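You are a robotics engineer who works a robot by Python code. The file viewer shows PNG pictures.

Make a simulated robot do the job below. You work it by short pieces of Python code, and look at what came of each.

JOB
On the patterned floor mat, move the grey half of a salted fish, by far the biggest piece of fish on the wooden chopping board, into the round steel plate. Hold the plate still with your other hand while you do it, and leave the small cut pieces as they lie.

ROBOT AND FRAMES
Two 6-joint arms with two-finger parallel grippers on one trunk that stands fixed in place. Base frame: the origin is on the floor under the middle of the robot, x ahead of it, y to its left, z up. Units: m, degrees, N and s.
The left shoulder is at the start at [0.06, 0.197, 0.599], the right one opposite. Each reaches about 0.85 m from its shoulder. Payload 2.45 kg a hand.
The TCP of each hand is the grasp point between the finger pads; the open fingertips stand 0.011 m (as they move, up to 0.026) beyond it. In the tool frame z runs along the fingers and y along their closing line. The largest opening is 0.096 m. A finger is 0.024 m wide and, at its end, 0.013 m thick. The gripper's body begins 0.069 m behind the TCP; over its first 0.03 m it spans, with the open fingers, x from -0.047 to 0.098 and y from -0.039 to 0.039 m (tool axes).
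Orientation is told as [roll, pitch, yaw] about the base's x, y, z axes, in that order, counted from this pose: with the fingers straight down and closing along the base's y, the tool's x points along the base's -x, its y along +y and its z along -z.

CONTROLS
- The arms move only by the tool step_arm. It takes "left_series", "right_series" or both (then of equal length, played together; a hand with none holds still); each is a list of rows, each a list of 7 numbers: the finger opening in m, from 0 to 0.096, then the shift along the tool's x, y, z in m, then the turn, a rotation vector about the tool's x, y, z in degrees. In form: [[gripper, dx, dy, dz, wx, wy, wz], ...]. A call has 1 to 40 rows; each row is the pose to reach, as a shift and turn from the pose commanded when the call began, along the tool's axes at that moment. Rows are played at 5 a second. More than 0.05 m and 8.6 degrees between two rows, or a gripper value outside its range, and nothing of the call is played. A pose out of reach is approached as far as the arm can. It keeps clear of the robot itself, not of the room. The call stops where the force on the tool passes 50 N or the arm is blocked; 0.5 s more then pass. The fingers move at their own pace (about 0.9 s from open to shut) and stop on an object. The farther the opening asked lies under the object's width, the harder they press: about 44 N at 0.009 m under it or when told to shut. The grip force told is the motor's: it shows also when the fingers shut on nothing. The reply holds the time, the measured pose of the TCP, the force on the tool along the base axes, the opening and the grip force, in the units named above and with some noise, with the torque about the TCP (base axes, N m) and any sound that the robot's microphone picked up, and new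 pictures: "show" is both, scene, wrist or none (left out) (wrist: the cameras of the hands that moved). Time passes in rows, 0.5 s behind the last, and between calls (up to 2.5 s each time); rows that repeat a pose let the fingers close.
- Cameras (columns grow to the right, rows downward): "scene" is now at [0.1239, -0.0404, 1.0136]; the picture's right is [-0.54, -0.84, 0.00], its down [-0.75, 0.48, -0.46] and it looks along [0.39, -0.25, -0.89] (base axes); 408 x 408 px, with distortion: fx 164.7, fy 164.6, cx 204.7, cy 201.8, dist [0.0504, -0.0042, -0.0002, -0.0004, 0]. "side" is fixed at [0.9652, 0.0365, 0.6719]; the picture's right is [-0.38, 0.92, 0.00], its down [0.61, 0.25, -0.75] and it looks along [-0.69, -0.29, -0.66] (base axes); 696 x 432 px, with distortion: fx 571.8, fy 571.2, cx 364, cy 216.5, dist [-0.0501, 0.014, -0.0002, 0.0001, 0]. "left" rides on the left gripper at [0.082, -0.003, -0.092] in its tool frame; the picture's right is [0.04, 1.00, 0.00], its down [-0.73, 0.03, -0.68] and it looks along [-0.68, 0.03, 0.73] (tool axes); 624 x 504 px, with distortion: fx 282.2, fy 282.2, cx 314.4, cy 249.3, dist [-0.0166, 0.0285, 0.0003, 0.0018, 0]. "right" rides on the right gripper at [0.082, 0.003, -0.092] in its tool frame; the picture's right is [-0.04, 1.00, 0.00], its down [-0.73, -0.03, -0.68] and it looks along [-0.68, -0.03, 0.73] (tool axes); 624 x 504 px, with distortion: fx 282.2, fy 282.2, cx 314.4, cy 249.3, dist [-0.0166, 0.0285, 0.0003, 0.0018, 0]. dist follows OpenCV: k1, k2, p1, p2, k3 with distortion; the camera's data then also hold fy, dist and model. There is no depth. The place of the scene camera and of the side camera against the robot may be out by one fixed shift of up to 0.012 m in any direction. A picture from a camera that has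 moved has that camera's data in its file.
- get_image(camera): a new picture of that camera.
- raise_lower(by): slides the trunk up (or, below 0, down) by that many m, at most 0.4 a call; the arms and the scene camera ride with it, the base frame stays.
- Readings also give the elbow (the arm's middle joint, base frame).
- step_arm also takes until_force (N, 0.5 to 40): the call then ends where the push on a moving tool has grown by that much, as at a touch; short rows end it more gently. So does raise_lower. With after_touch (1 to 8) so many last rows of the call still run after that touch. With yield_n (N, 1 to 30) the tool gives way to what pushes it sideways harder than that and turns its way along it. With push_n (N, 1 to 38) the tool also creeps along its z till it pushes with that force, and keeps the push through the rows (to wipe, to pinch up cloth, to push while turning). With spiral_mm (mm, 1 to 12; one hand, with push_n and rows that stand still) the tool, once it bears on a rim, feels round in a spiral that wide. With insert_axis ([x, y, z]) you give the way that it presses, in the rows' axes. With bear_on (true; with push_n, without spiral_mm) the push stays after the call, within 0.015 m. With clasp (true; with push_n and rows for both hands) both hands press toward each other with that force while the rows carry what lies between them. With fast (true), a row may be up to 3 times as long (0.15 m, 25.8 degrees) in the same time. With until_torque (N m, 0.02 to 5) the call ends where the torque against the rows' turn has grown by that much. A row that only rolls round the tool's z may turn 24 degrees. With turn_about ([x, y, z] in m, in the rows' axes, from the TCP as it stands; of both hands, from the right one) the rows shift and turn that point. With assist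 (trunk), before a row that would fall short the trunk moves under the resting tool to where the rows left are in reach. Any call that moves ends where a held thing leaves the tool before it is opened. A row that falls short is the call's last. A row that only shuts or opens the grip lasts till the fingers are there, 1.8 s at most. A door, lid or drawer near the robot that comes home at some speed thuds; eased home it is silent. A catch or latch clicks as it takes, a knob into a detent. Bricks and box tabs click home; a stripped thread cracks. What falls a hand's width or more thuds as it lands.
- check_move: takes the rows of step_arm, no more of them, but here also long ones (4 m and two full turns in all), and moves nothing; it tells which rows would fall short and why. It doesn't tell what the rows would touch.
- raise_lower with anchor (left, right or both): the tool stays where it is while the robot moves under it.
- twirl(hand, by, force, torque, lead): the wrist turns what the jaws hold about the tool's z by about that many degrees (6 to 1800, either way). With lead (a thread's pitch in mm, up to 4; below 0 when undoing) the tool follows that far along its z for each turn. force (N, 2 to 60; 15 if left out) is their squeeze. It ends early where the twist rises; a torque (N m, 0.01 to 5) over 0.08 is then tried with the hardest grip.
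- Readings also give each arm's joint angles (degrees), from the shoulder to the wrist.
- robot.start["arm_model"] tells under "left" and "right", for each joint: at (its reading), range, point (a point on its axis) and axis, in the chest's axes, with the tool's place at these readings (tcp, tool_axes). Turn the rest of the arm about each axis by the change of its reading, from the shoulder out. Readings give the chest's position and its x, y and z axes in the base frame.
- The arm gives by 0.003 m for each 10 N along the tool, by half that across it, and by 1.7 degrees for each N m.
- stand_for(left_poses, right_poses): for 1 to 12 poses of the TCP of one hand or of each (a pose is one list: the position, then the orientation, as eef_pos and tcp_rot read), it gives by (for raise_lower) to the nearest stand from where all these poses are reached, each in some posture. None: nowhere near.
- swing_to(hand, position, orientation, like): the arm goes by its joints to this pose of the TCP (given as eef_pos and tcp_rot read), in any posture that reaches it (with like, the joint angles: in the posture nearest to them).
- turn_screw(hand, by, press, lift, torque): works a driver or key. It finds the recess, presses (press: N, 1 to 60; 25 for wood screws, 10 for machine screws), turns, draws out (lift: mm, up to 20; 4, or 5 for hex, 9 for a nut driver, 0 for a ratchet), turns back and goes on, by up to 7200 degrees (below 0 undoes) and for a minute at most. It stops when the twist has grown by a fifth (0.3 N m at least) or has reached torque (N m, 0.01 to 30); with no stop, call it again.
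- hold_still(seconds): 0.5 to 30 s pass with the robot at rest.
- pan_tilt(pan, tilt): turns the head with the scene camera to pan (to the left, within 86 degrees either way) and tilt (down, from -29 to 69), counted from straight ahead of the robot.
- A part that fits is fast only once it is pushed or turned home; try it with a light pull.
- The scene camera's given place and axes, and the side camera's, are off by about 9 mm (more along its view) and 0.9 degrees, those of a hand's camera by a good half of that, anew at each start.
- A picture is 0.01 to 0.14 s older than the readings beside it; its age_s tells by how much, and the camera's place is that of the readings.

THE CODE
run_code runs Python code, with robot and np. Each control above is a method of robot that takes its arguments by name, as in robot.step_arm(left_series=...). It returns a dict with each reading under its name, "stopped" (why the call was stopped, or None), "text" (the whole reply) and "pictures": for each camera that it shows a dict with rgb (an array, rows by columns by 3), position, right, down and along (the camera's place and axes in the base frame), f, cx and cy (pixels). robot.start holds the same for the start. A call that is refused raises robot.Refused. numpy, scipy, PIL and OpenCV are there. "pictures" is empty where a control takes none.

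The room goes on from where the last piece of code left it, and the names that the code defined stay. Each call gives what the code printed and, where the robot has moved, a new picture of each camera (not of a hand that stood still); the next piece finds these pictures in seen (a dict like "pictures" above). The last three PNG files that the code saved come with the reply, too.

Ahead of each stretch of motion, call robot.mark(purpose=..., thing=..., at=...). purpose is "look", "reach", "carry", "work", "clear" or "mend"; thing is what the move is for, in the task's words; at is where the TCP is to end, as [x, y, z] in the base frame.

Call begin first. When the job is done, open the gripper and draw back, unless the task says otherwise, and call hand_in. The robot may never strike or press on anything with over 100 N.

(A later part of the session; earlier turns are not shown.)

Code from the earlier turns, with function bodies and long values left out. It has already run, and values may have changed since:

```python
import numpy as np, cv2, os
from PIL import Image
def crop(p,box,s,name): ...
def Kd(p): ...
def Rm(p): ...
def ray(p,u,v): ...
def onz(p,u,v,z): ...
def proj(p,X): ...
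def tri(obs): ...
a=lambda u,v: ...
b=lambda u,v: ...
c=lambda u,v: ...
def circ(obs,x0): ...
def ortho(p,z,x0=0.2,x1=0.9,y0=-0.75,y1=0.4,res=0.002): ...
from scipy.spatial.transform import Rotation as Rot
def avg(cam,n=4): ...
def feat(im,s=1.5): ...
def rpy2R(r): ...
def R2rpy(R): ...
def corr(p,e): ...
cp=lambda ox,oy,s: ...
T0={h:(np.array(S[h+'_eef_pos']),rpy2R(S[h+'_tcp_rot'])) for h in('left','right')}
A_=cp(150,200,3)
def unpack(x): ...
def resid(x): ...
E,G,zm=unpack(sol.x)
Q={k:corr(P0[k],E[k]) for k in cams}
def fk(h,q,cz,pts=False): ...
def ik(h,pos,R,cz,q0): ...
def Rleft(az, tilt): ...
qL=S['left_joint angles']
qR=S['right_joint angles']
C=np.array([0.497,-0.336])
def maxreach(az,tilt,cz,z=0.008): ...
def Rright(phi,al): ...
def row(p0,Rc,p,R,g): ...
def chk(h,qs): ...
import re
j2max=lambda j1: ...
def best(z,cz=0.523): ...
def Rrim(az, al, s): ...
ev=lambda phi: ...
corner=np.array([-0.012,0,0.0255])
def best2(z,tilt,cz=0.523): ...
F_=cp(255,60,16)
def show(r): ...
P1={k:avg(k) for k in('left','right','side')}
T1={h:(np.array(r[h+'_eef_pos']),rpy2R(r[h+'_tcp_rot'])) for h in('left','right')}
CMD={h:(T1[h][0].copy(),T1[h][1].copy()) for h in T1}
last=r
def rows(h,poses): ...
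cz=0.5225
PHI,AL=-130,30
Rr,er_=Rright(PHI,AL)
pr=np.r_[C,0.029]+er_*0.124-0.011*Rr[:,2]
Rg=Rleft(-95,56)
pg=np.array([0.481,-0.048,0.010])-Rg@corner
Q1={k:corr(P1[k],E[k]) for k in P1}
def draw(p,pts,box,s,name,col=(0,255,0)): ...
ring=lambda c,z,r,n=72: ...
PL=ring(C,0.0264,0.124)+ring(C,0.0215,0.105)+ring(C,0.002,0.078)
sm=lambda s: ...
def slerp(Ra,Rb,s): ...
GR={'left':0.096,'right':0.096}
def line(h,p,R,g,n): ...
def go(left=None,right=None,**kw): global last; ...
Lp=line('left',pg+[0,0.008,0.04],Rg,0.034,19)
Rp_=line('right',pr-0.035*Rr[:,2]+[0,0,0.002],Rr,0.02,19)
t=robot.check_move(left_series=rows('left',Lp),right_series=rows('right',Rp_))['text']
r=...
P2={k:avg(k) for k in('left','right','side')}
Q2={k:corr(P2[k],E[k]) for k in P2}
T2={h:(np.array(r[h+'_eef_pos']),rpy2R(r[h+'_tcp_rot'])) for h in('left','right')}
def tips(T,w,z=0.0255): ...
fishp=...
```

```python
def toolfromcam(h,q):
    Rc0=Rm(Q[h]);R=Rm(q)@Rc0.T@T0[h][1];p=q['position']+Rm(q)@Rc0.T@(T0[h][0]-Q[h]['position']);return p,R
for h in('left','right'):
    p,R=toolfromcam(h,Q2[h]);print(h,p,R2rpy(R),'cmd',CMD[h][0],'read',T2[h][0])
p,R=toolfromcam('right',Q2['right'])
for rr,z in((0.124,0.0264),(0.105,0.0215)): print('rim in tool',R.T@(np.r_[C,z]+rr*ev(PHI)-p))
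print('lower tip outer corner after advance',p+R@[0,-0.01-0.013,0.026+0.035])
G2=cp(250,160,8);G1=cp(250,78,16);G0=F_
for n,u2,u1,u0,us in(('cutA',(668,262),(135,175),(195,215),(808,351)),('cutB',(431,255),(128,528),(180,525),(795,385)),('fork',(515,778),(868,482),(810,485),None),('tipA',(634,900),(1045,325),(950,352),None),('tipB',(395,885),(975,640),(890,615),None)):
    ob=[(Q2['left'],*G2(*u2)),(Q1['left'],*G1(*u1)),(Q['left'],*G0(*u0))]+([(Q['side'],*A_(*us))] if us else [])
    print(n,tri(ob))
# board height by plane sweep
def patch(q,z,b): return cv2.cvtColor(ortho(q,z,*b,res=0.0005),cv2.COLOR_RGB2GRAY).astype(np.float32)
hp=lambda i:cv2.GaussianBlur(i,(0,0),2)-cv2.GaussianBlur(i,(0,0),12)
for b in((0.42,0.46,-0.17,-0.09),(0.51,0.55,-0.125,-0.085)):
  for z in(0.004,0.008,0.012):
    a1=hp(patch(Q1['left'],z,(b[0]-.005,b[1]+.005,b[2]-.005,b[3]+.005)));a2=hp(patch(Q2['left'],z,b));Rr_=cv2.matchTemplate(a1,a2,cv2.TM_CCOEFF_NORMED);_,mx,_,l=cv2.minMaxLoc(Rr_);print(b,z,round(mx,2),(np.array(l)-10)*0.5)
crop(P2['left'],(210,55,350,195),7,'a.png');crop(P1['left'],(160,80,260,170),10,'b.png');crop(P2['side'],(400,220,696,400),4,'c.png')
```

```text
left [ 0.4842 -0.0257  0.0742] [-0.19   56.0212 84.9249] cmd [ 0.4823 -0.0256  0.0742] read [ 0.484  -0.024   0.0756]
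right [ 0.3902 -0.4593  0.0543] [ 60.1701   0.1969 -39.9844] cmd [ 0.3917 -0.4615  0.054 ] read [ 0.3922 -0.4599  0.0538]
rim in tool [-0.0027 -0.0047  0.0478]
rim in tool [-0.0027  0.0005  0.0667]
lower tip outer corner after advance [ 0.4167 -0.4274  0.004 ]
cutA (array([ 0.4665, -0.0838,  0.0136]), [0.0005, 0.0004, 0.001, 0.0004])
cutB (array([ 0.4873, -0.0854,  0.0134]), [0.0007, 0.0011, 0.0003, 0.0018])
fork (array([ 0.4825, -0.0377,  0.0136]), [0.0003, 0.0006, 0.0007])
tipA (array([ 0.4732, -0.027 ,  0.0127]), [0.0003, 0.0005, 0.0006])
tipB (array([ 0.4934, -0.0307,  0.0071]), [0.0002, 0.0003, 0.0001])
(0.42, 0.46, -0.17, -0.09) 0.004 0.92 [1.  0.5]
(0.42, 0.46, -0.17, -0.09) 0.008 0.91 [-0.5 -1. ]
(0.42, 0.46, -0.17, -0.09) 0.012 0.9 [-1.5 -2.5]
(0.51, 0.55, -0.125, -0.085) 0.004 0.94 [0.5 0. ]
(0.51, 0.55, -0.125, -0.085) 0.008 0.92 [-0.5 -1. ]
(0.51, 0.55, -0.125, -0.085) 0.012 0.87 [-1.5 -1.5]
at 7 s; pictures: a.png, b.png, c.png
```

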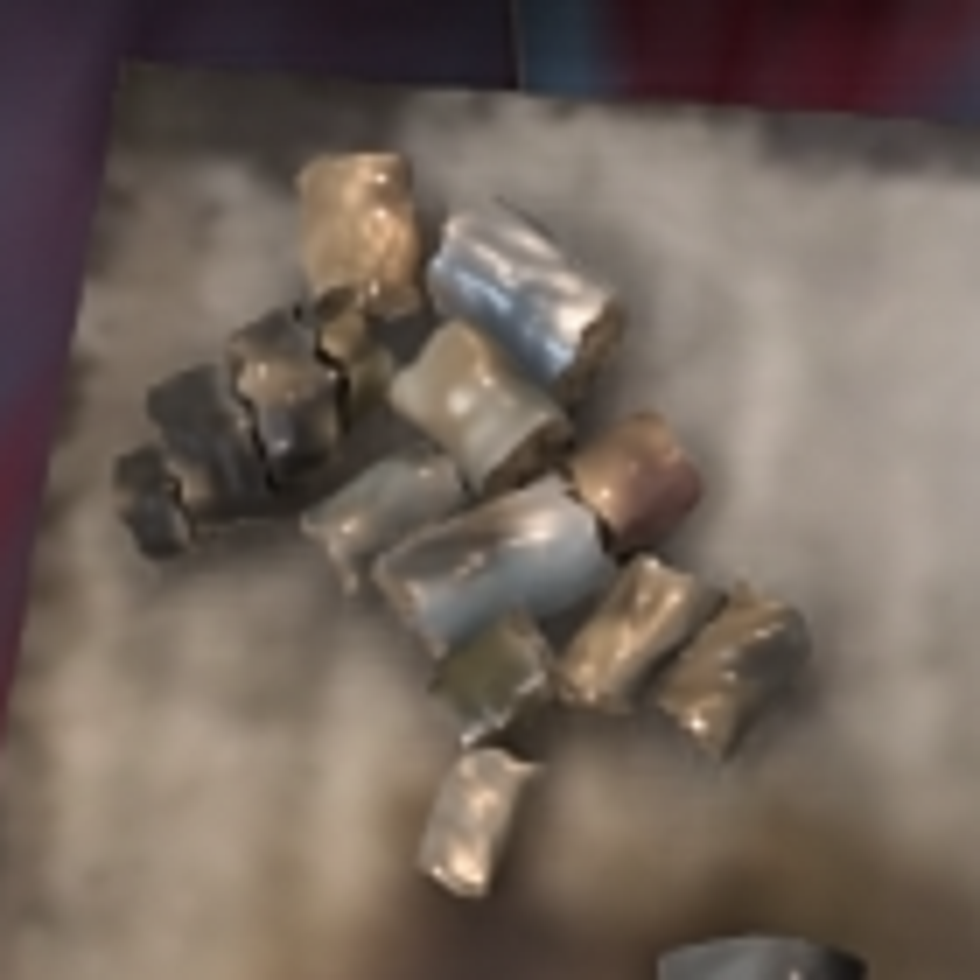

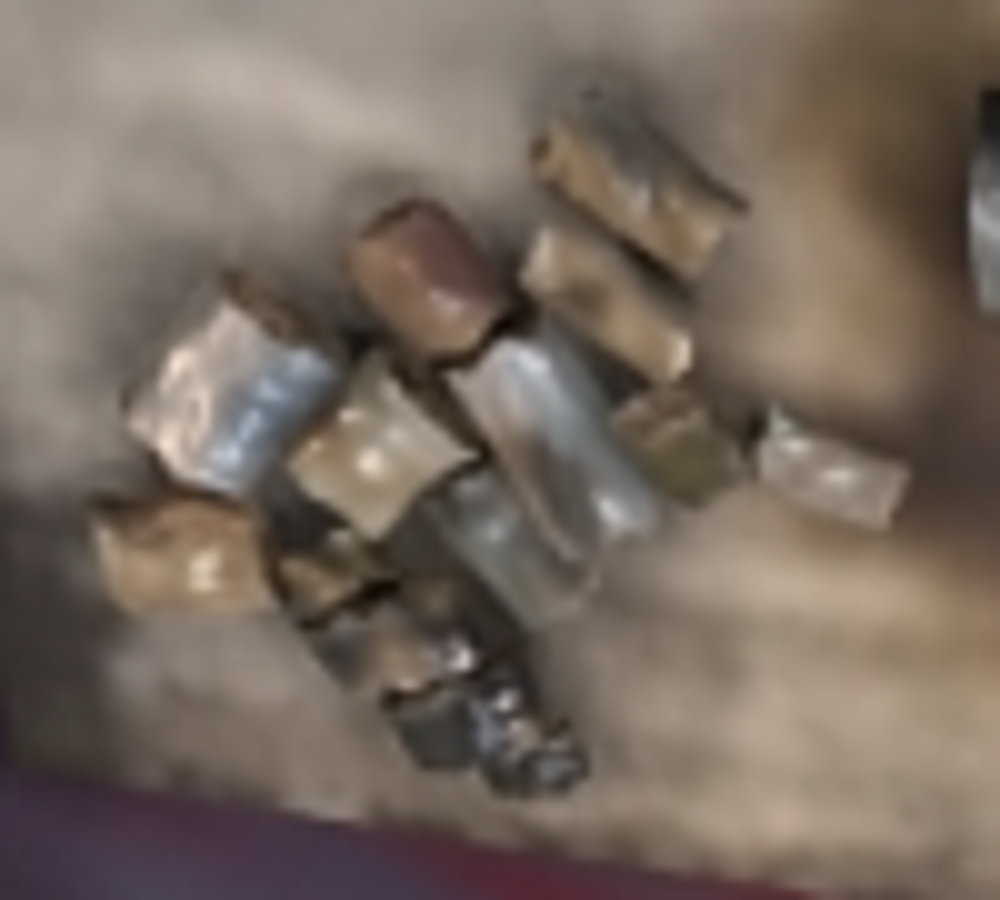

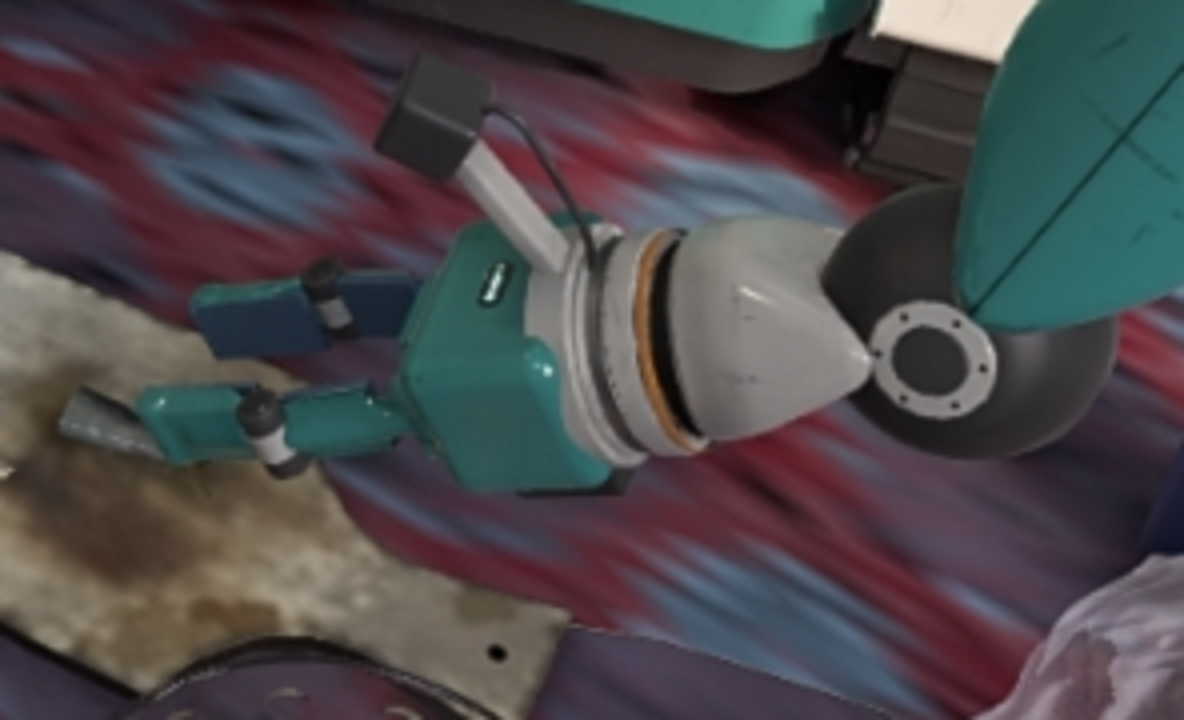

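```python
p0,Rc=CMD['right'];tg=p0+Rc@[-0.002,-0.0026,0.035]
robot.mark(purpose='reach',thing='rim of the round steel plate',at=list(map(float,tg)))
r=go(right=line('right',tg,Rc,0.015,6))
def look(h):
    q=corr(avg(h),E[h]);return q,toolfromcam(h,q)
q,(p,R)=look('right');print(p,R2rpy(R))
for rr,z in((0.124,0.0264),(0.105,0.0215)): print('rim in tool',R.T@(np.r_[C,z]+rr*ev(PHI)-p))
draw(q,PL+tips((p,R),r['right_grip_width']),(210,60,450,330),4,'a.png')
```

```text
right aim [ 0.4119 -0.4406  0.0342] [ 60.   0. -40.]
clock: 8.0
left_eef_pos: [0.4839, -0.0243, 0.0759]
left_tcp_rot: [-0.4, 56.0, 84.8]
left_contact_force: [0.8, 0.2, 0.5]
left_torque: [0.02, 0.02, -0.02]
left_grip_width: 0.0353
left_gripper_force: 0.0
left_joint angles: [9.6, 93.1, 0.0, 71.0, 56.0, 42.9, 25.3]
left_elbow: [0.3869, 0.2328, 0.4555]
right_eef_pos: [0.4131, -0.4415, 0.0351]
right_tcp_rot: [60.2, 0.1, -39.8]
right_contact_force: [-0.2, -0.1, 0.2]
right_torque: [-0.02, -0.01, 0.0]
right_grip_width: 0.0168
right_gripper_force: 0.1
right_joint angles: [65.2, 88.6, 0.0, 50.8, 49.6, 65.8, -63.8]
right_elbow: [0.2003, -0.4767, 0.3943]
right joints allow a turn about the tool's z of: [230.0, -100.0]
trunk travel left (down, up): [0.0, 0.59]
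chest position: [-0.0, 0.0005, 0.5235]
chest axes: [[1.0, 0.0, -0.0007], [0.0, 1.0, 0.0001], [0.0007, -0.0001, 1.0]]
head pan, tilt: [-32.6, 62.6]
[ 0.4104 -0.4406  0.0342] [ 60.1193   0.1526 -39.9951]
rim in tool [ 0.0009 -0.0009  0.0142]
rim in tool [0.0008 0.0043 0.0331]
at 8 s; pictures: scene, right, side, a.png
```

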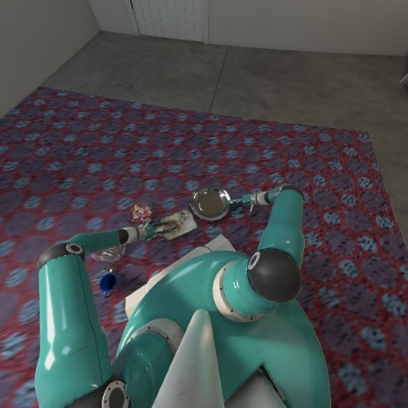

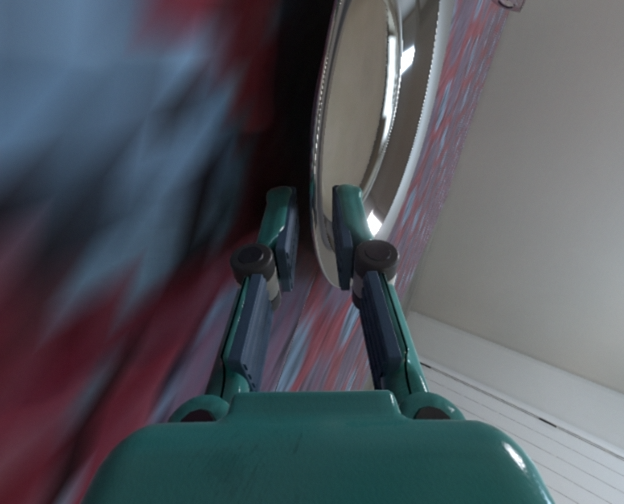

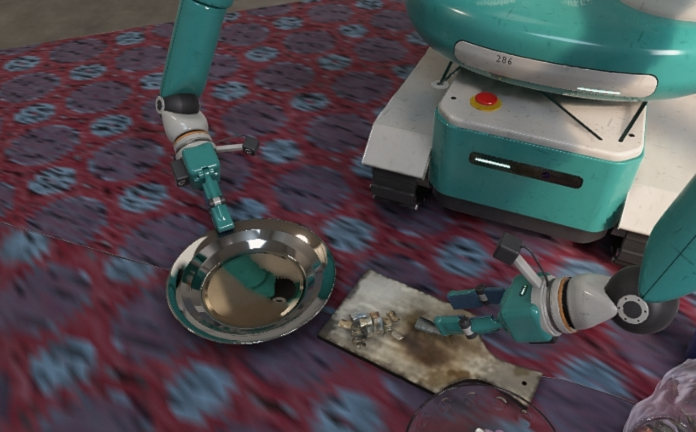

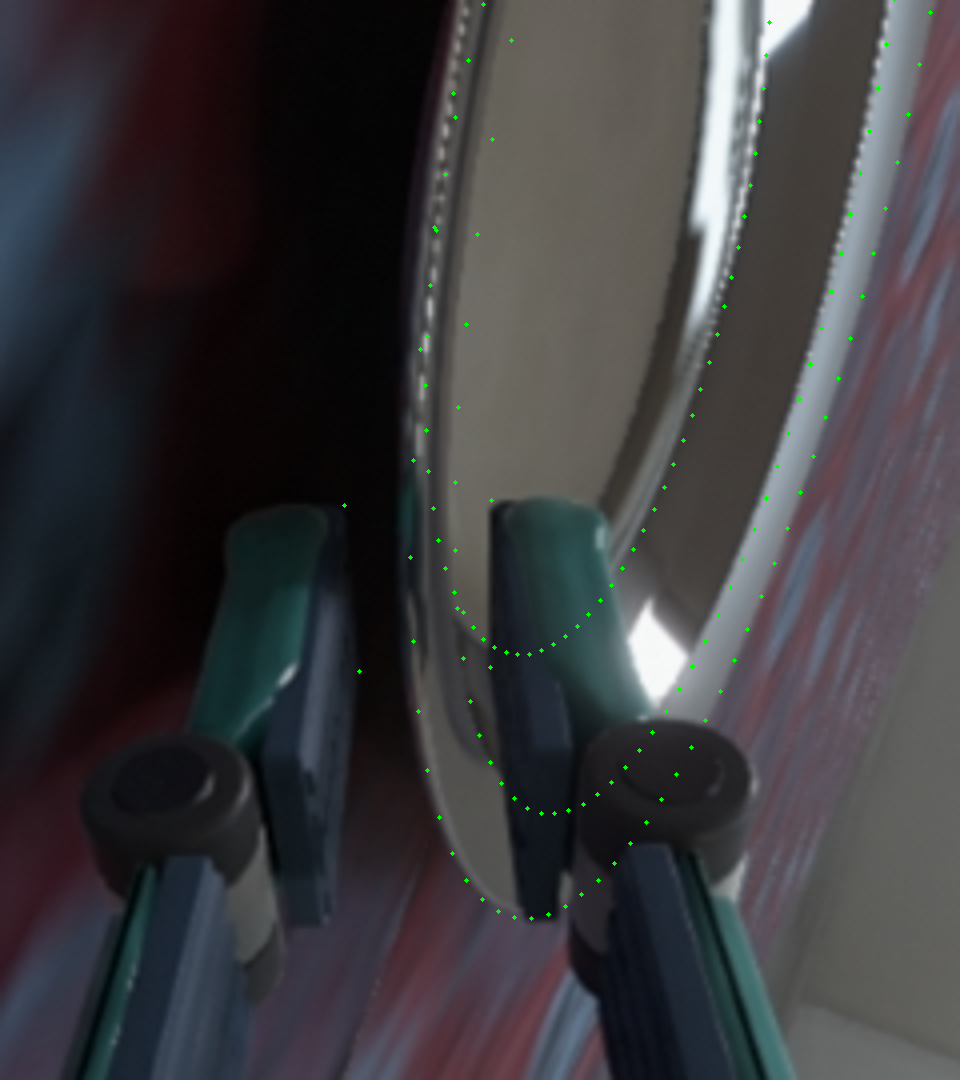

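```python
cut=np.array([0.4769,-0.0846,0]);fa=np.array([0.0056,0.0469,0]);fa/=np.linalg.norm(fa)
Rg=Rleft(-96.5,59);cg=cut+0.0355*fa
offL=np.array([0.0019,0,0])
tgL=cg+[0,0,0.0135]-Rg@corner-offL
Lp=[(CMD['left'][0],CMD['left'][1],0.034)]*2+line('left',tgL,Rg,0.030,7)
p0,Rc=CMD['right'];Rp_=[(p0+Rc@[0,0.0004,0],Rc,g) for g in[0.009,0.004,0,0,0,0,0,0,0]]
print(robot.check_move(left_series=rows('left',Lp))['text'])
robot.mark(purpose='reach',thing='half salted fish, while the right hand takes hold of the plate',at=list(map(float,tgL)))
r=go(Lp,Rp_)
q,(p,R)=look('left');print(p,R2rpy(R),'corner',p+R@corner,'want',cg)
draw(q,fishp+tips((p,R),r['left_grip_width']),(240,150,390,300),7,'b.png')
q,(p,R)=look('right');draw(q,PL,(210,60,450,330),3,'a.png')
draw(corr(avg('side'),E['side']),PL,(155,205,345,355),5,'c.png')
```

```text
every row is in reach
left aim [ 0.481  -0.0338  0.0369] [ 0.  59.  83.5]
right aim [ 0.412  -0.4404  0.0346] [ 60.   0. -40.]
clock: 11.6
left_eef_pos: [0.4814, -0.0331, 0.0372]
left_tcp_rot: [0.4, 59.0, 84.0]
left_contact_force: [0.1, 0.5, 0.1]
left_torque: [-0.01, 0.0, -0.02]
left_grip_width: 0.029
left_gripper_force: 0.1
left_joint angles: [11.3, 102.8, 0.0, 56.8, 51.5, 49.3, 29.2]
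left_elbow: [0.3728, 0.2199, 0.4018]
right_eef_pos: [0.412, -0.4402, 0.0339]
right_tcp_rot: [60.4, -0.4, -39.8]
right_contact_force: [-0.1, 0.3, 1.2]
right_torque: [0.03, -0.22, 0.04]
right_grip_width: 0.0049
right_gripper_force: 11.5
right_joint angles: [65.3, 88.6, 0.0, 51.2, 50.1, 65.7, -65.0]
right_elbow: [0.1996, -0.4743, 0.391]
left joints allow a turn about the tool's z of: [200.0, -140.0]
right joints allow a turn about the tool's z of: [230.0, -100.0]
trunk travel left (down, up): [0.0, 0.59]
chest position: [-0.0, 0.0005, 0.5235]
chest axes: [[1.0, 0.0, -0.0006], [0.0, 1.0, 0.0], [0.0006, 0.0, 1.0]]
head pan, tilt: [-32.6, 62.6]
[ 0.4824 -0.0337  0.0371] [ 0.4902 58.9321 84.1956] corner [ 0.4806 -0.0492  0.0136] want [ 0.4811 -0.0494  0.    ]
at 12 s; pictures: scene, right, left, side, b.png, a.png, c.png
```

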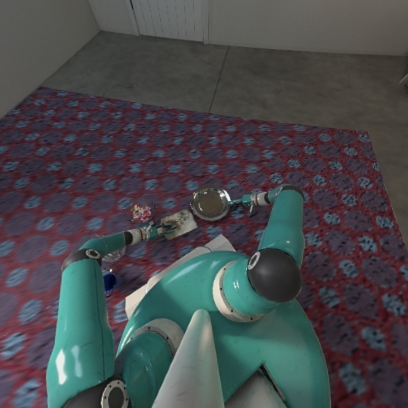

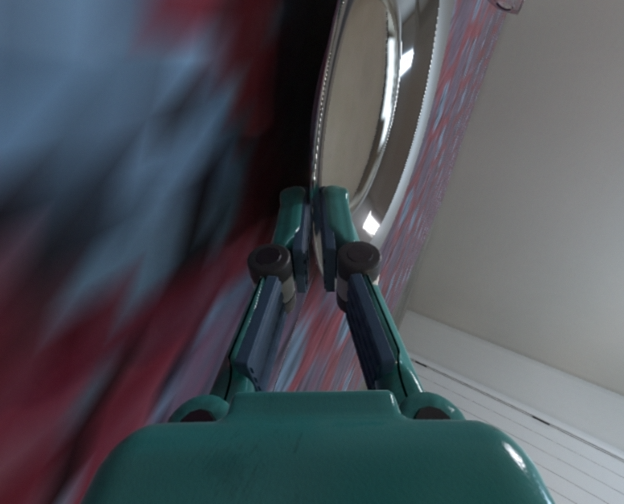

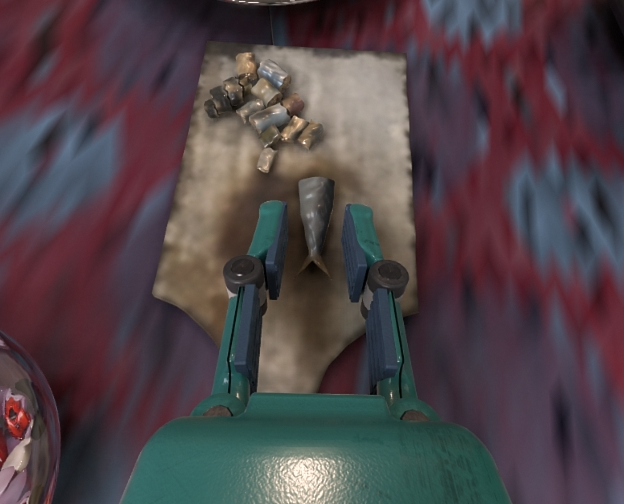

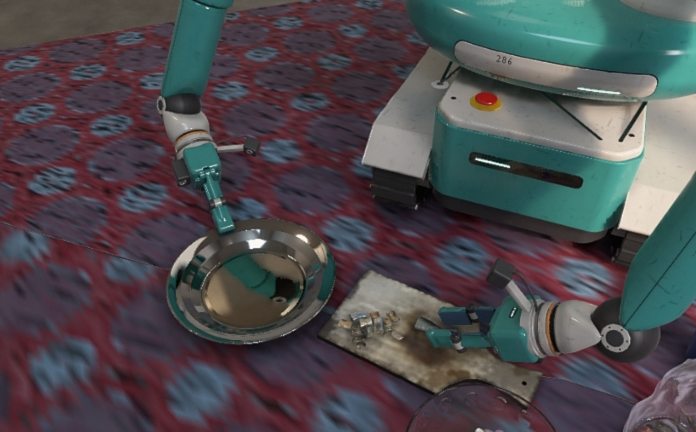

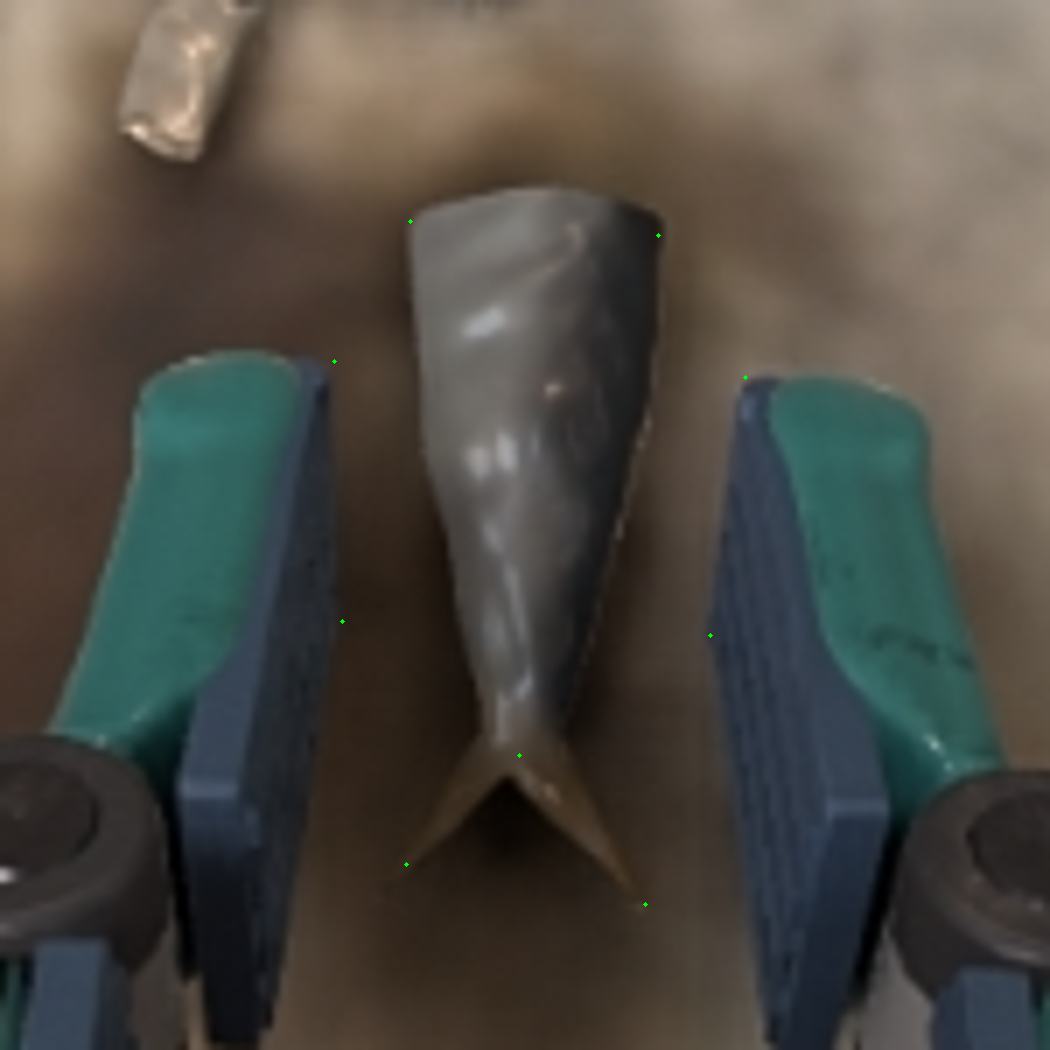

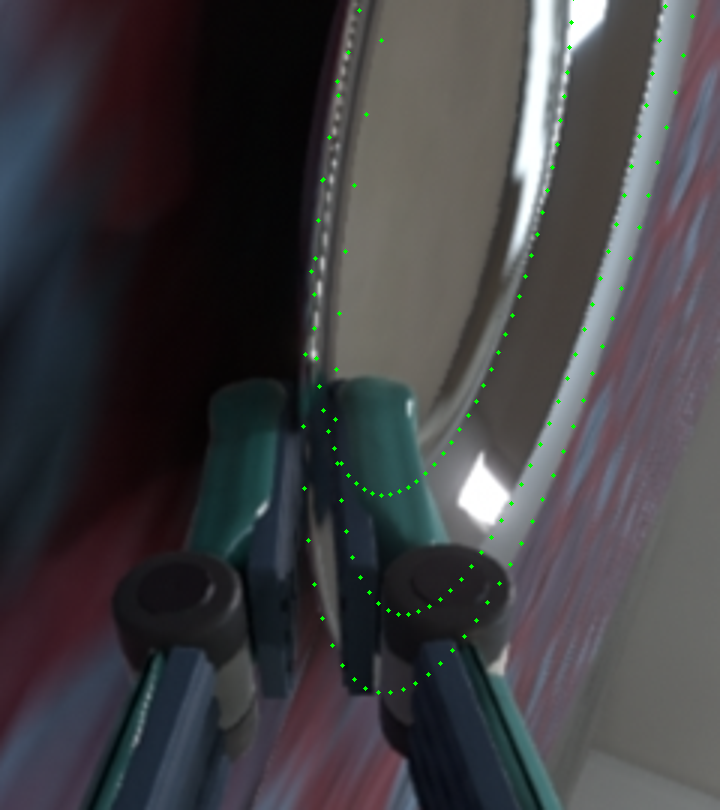

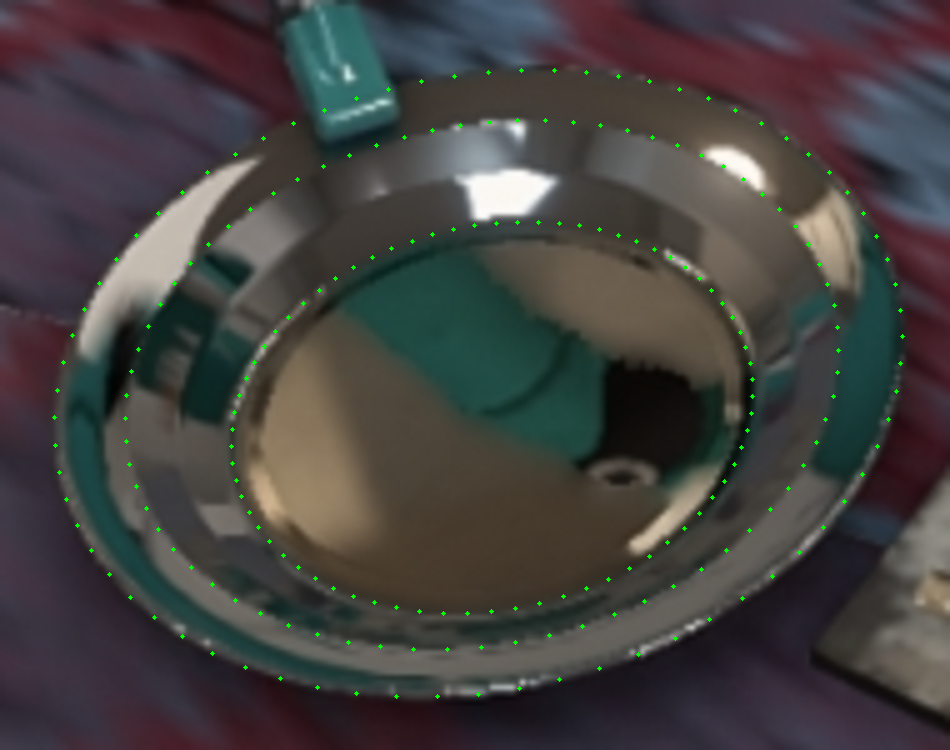

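```python
p0,Rc=CMD['left']
Lp=[(p0+[0.0003,0,-0.0012*i],Rc,0.030) for i in range(1,9)]
robot.mark(purpose='reach',thing='half salted fish',at=list(map(float,p0+[0,0,-0.006])))
r=go(Lp,until_force=2.5)
q,(p,R)=look('left');print(p,R2rpy(R),'corner',p+R@corner,'want',cg)
```

```text
left aim [ 0.4813 -0.0338  0.0273] [ 0.  59.  83.5]
clock: 13.4
left_eef_pos: [0.4816, -0.0318, 0.0319]
left_tcp_rot: [-0.5, 59.3, 83.4]
left_contact_force: [-1.4, 0.2, 1.9]
left_torque: [0.01, 0.01, 0.0]
left_grip_width: 0.029
left_gripper_force: 0.1
left_joint angles: [11.7, 103.7, 0.0, 55.3, 51.3, 49.8, 29.1]
left_elbow: [0.3708, 0.2143, 0.3966]
right_eef_pos: [0.412, -0.4403, 0.0338]
right_tcp_rot: [60.6, -0.6, -39.7]
right_contact_force: [-0.2, 0.0, 0.5]
right_torque: [0.0, -0.17, -0.02]
right_grip_width: 0.0046
right_gripper_force: 11.1
right_joint angles: [65.4, 88.8, 0.0, 50.9, 50.1, 65.9, -65.2]
right_elbow: [0.2019, -0.4757, 0.3951]
left joints allow a turn about the tool's z of: [200.0, -140.0]
trunk travel left (down, up): [0.0, 0.59]
chest position: [-0.0, 0.0005, 0.5235]
chest axes: [[1.0, 0.0, -0.0005], [0.0, 1.0, 0.0], [0.0005, 0.0, 1.0]]
head pan, tilt: [-32.6, 62.6]
stopped in row 6 (left hand): the force on the tool changed by as much as was asked; the commanded pose now lies on the row's line, as far along as the tool got
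[ 0.4827 -0.0333  0.0326] [-0.1846 59.2072 83.5053] corner [ 0.481  -0.049   0.0093] want [ 0.4811 -0.0494  0.    ]
at 14 s; pictures: scene, left, side
```

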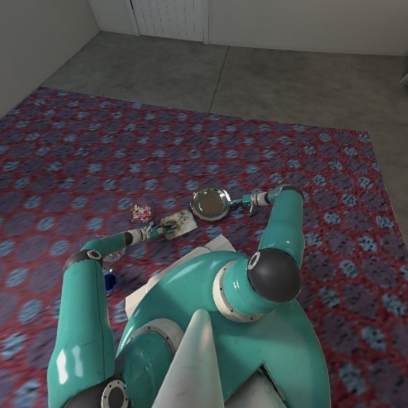

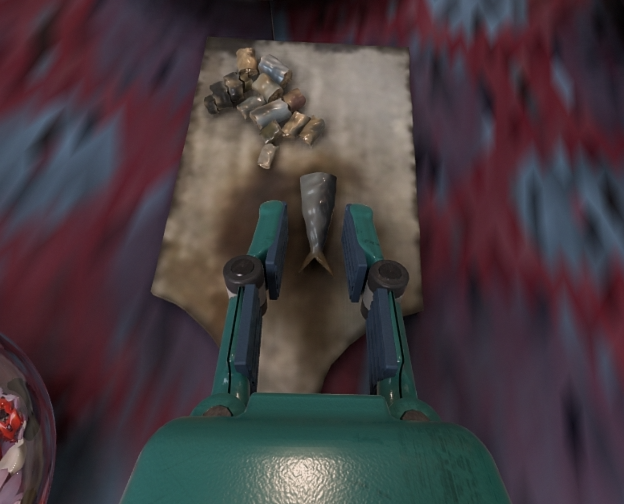

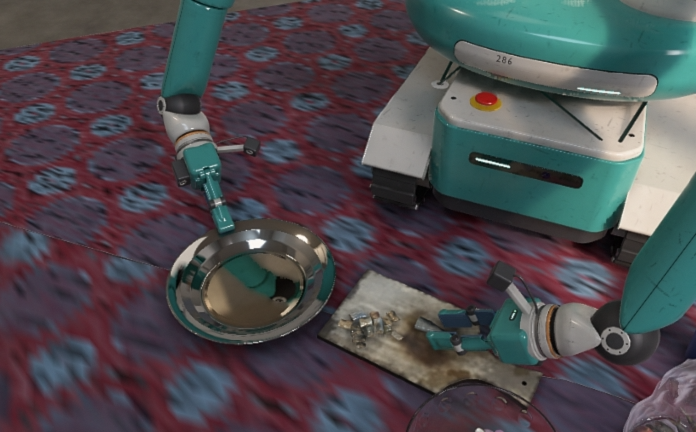

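```python
CMD['left']=(np.array([0.4813,-0.0338,0.0318]),Rg)
p0,Rc=CMD['left']
r=go([(p0+[0,0,0.0009],Rc,g) for g in[0.024,0.018,0.013,0.008,0.004,0.004]])
q,(p,R)=look('left');print(p,R2rpy(R),'corner',p+R@corner)
qgrip=q
crop(q,(240,150,390,300),7,'b.png')
```

```text
left aim [ 0.4813 -0.0338  0.0327] [ 0.  59.  83.5]
clock: 16.5
left_eef_pos: [0.483, -0.0328, 0.0346]
left_tcp_rot: [-0.2, 59.2, 83.7]
left_contact_force: [0.1, 0.8, 1.8]
left_mean force: [-0.3, 0.04, 0.52]
left_torque: [-0.03, 0.02, 0.03]
left_grip_width: 0.0102
left_gripper_force: 20.8
left_joint angles: [11.6, 103.7, 0.0, 55.3, 51.3, 49.9, 29.4]
left_elbow: [0.3708, 0.2143, 0.3966]
right_eef_pos: [0.412, -0.4402, 0.0338]
right_tcp_rot: [60.6, -0.6, -39.8]
right_contact_force: [0.4, -0.6, 0.4]
right_mean force: [-0.15, 0.01, 0.43]
right_torque: [0.08, -0.15, 0.03]
right_grip_width: 0.0046
right_gripper_force: 11.0
right_joint angles: [65.4, 88.8, 0.0, 50.9, 50.2, 65.9, -65.2]
right_elbow: [0.2019, -0.4757, 0.3951]
left joints allow a turn about the tool's z of: [200.0, -140.0]
trunk travel left (down, up): [0.0, 0.59]
chest position: [-0.0, 0.0005, 0.5235]
chest axes: [[1.0, 0.0, -0.0005], [0.0, 1.0, 0.0], [0.0005, 0.0, 1.0]]
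head pan, tilt: [-32.6, 62.6]
[ 0.4831 -0.0347  0.0348] [ 0.1621 59.3756 83.9264] corner [ 0.4813 -0.0505  0.0114]
at 18 s; pictures: scene, left, side, b.png
```

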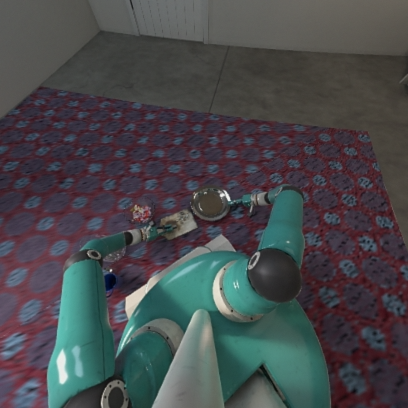

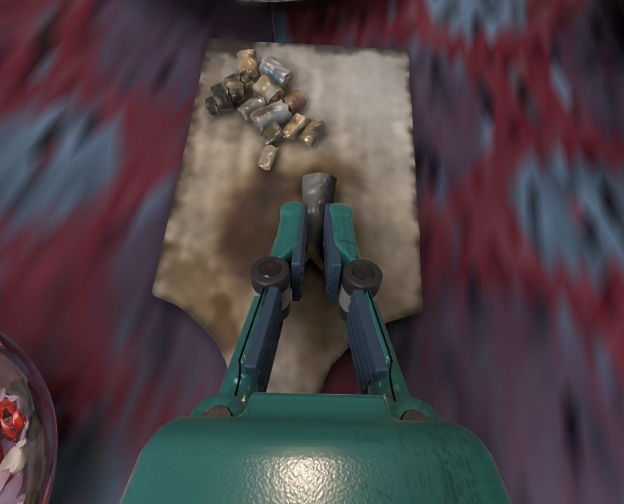

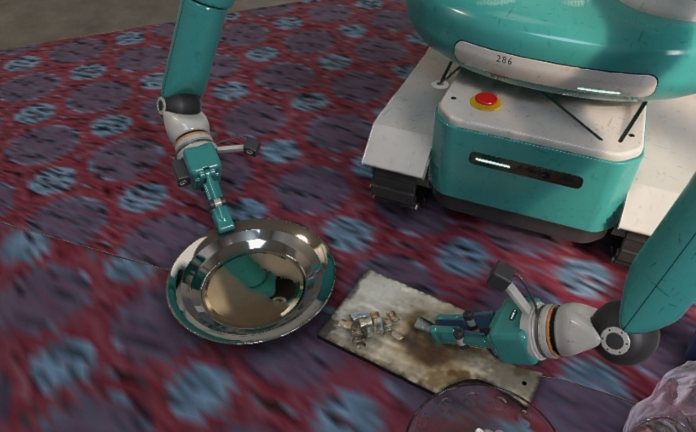

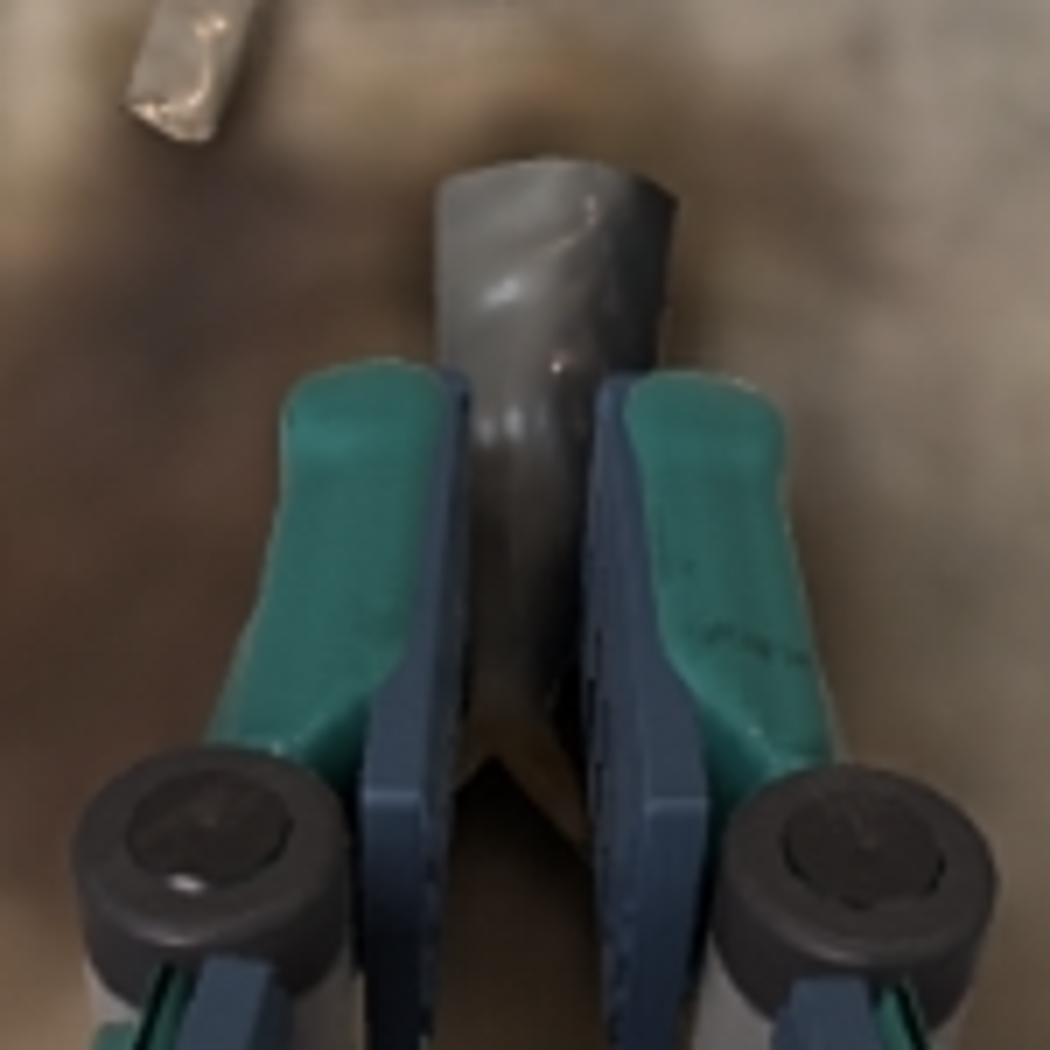

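```python
p0,Rc=CMD['left']
Rpl=Rleft(-81,56);ppl=np.array([0.485,-0.259,0.016])-Rpl@corner
robot.mark(purpose='carry',thing='half salted fish',at=list(map(float,ppl)))
r=go(line('left',p0+[-0.005,-0.003,0.028],Rc,0.004,5))
q,(p,R)=look('left');print(p,R2rpy(R),'corner',p+R@corner)
crop(q,(240,150,390,300),7,'b.png');crop(avg('side'),(330,250,520,380),6,'a.png')
```

```text
left aim [ 0.4763 -0.0368  0.0607] [ 0.  59.  83.5]
clock: 19.1
left_eef_pos: [0.4773, -0.0358, 0.0602]
left_tcp_rot: [-0.2, 59.1, 83.2]
left_contact_force: [-0.4, -0.4, -0.5]
left_torque: [0.0, 0.01, -0.04]
left_grip_width: 0.0102
left_gripper_force: 21.3
left_joint angles: [10.0, 97.8, 0.0, 64.9, 54.6, 47.3, 26.0]
left_elbow: [0.3836, 0.2237, 0.4313]
right_eef_pos: [0.412, -0.4402, 0.0338]
right_tcp_rot: [60.6, -0.6, -39.8]
right_contact_force: [0.3, 0.4, 0.6]
right_torque: [0.04, -0.2, 0.02]
right_grip_width: 0.0046
right_gripper_force: 10.9
right_joint angles: [65.4, 88.7, 0.0, 51.0, 50.2, 65.9, -65.2]
right_elbow: [0.2019, -0.4757, 0.3951]
left joints allow a turn about the tool's z of: [190.0, -140.0]
trunk travel left (down, up): [0.0, 0.59]
chest position: [-0.0, 0.0005, 0.5235]
chest axes: [[1.0, 0.0, -0.0005], [0.0, 1.0, 0.0001], [0.0005, -0.0001, 1.0]]
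head pan, tilt: [-32.6, 62.6]
[ 0.4791 -0.0379  0.0612] [-0.1684 59.1187 83.2274] corner [ 0.4773 -0.0535  0.0378]
at 19 s; pictures: scene, left, side, b.png, a.png
```

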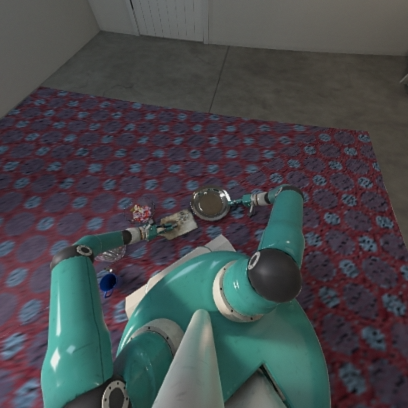

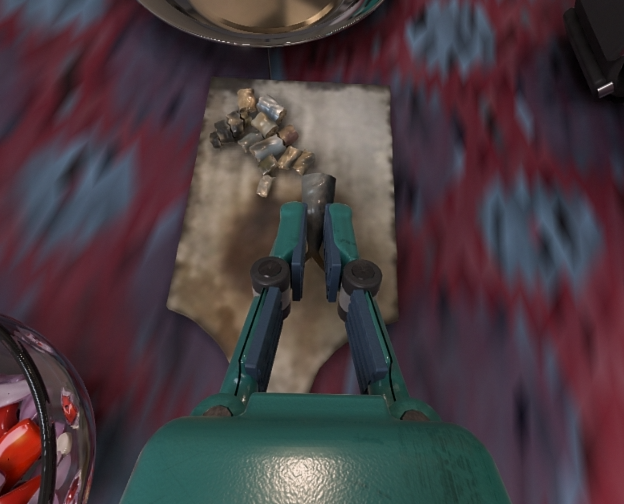

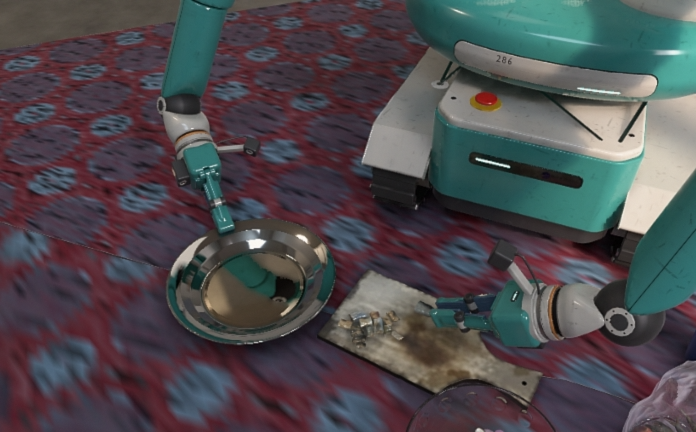

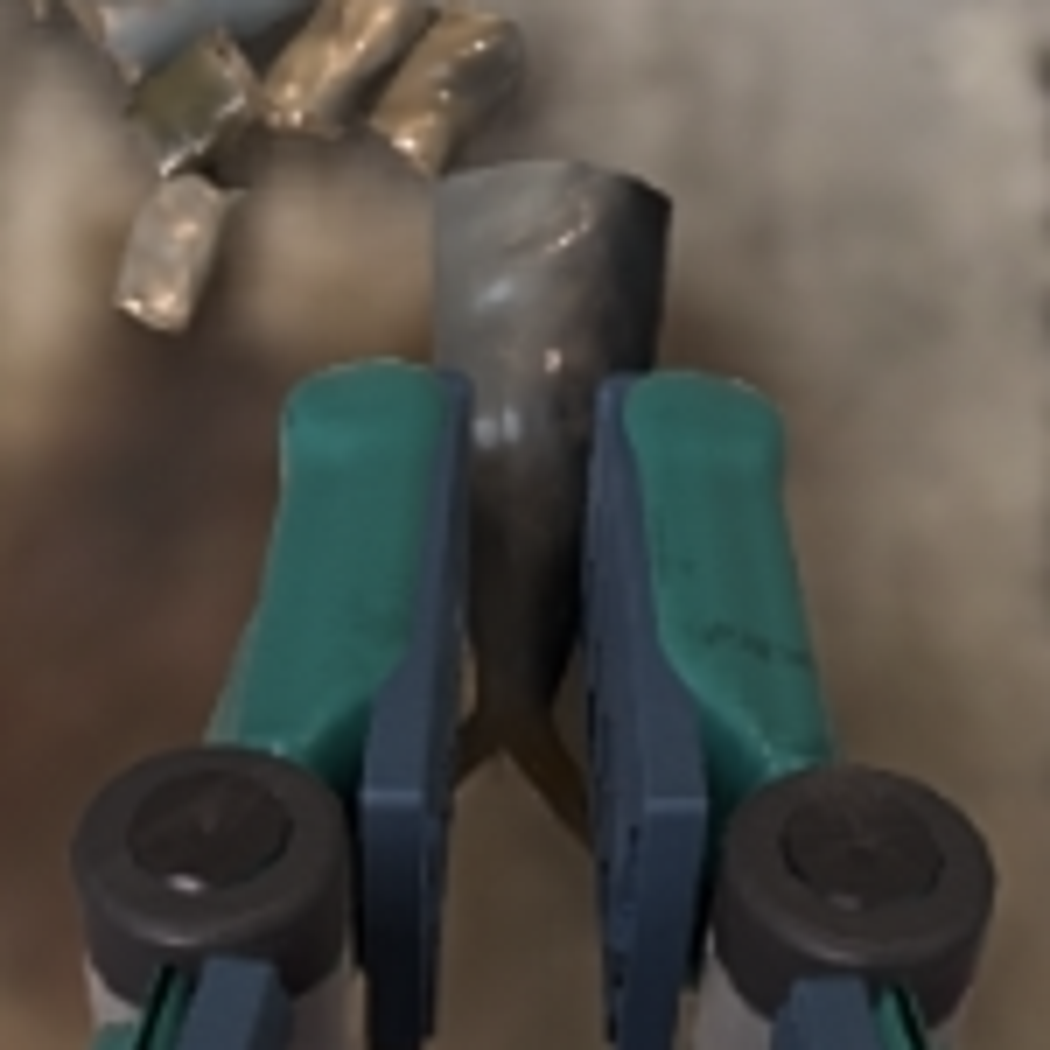

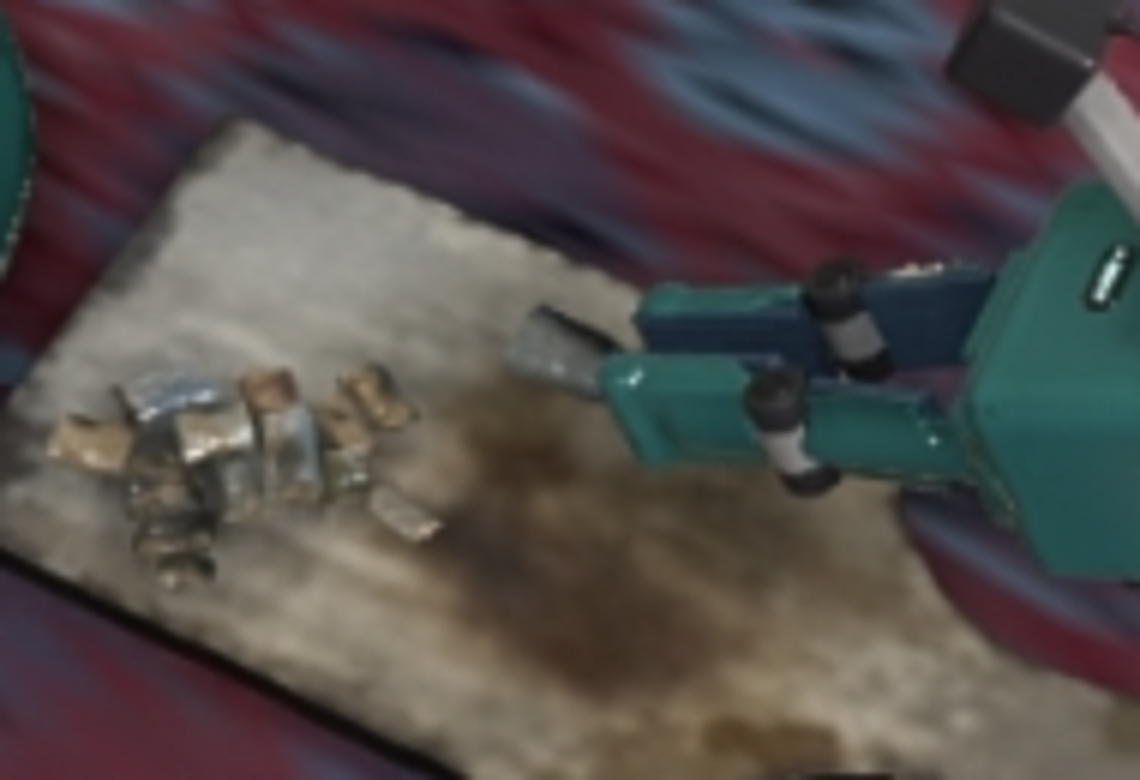

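```python
p0,Rc=CMD['left'];c0=p0+Rc@corner
Rpl=Rleft(-81.5,56)
cps=np.array([c0,[0.455,-0.11,0.06],[0.478,-0.245,0.066],[0.4845,-0.2595,0.025]])
def bez(cps,s): return (1-s)**3*cps[0]+3*s*(1-s)**2*cps[1]+3*s*s*(1-s)*cps[2]+s**3*cps[3]
n=14;Lp=[]
for i in range(1,n+1):
    s=sm(i/n);R=slerp(Rc,Rpl,s);Lp.append((bez(cps,s)-R@corner,R,0.004))
print(np.array([p+R@corner for p,R,g in Lp]))
down=[(np.array([0.4845,-0.2595,z])-Rpl@corner,Rpl,0.004) for z in np.arange(0.023,0.0105,-0.002)]
t=robot.check_move(left_series=rows('left',Lp+down))['text'];print(t)
print([ik('left',p,R,0.5225,[-16,113,0,48,90,32,0])[0].round(1) for p,R,g in(Lp[-1],down[3],down[-1])])
if robot.check_move(left_series=rows('left',Lp))['text'].startswith('every'):
    r=go(Lp)
    q,(p,R)=look('left');print(p,R2rpy(R),'corner',p+R@corner)
    draw(q,PL,(130,0,500,400),3,'b.png');crop(avg('side'),(160,200,460,380),4,'a.png');crop(avg('right'),(280,0,520,240),4,'c.png')
```

```text
[[ 0.4737 -0.0549  0.0383]
 [ 0.4717 -0.0626  0.0409]
 [ 0.4693 -0.0757  0.0446]
 [ 0.4675 -0.0942  0.0486]
 [ 0.4668 -0.1176  0.0521]
 [ 0.4676 -0.1443  0.0545]
 [ 0.4698 -0.1721  0.055 ]
 [ 0.4728 -0.1984  0.0534]
 [ 0.4761 -0.221   0.0496]
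 [ 0.4791 -0.2382  0.0441]
 [ 0.4816 -0.2496  0.0376]
 [ 0.4833 -0.256   0.0314]
 [ 0.4842 -0.2588  0.0268]
 [ 0.4845 -0.2595  0.025 ]]
left hand would fall short: row 16, 17, 18, 19, 20, 21 (row 16: the arm would meet the robot's body; short by 0.004 m and 0.0 degrees; no clear posture reaches the last pose from here; with assist the robot looks for a place from which the rows are in reach)
[array([-17.5, 111.7,   0. ,  51.5,  94.9,  31.1,  24.3]), array([-17.1, 113.5,   0. ,  48.7,  93. ,  31.2,  26.2]), array([-16.8, 115. ,   0. ,  46.5,  91.4,  31.2,  27.7])]
left aim [ 0.4824 -0.2452  0.0492] [ 0.  56.  98.5]
clock: 22.2
left_eef_pos: [0.4829, -0.2436, 0.051]
left_tcp_rot: [0.1, 56.3, 98.5]
left_contact_force: [-0.5, 0.3, 0.4]
left_torque: [0.02, 0.03, -0.02]
left_grip_width: 0.0102
left_gripper_force: 20.6
left_joint angles: [-17.3, 111.1, 0.0, 52.4, 95.5, 31.4, 23.6]
left_elbow: [0.3476, 0.0598, 0.4096]
right_eef_pos: [0.412, -0.4402, 0.0338]
right_tcp_rot: [60.6, -0.6, -39.8]
right_contact_force: [-0.6, 0.3, 0.5]
right_torque: [0.06, -0.17, 0.05]
right_grip_width: 0.0046
right_gripper_force: 11.2
right_joint angles: [65.4, 88.7, 0.0, 51.0, 50.2, 65.9, -65.2]
right_elbow: [0.2019, -0.4757, 0.3951]
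left joints allow a turn about the tool's z of: [0.0, -150.0]
trunk travel left (down, up): [0.0, 0.59]
chest position: [-0.0, 0.0005, 0.5235]
chest axes: [[1.0, 0.0, -0.0006], [0.0, 1.0, 0.0001], [0.0006, -0.0001, 1.0]]
head pan, tilt: [-32.6, 62.6]
[ 0.4847 -0.2438  0.0513] [ 0.0963 56.1834 98.5948] corner [ 0.4868 -0.2582  0.0272]
at 22 s; pictures: scene, left, side, b.png, a.png, c.png
```

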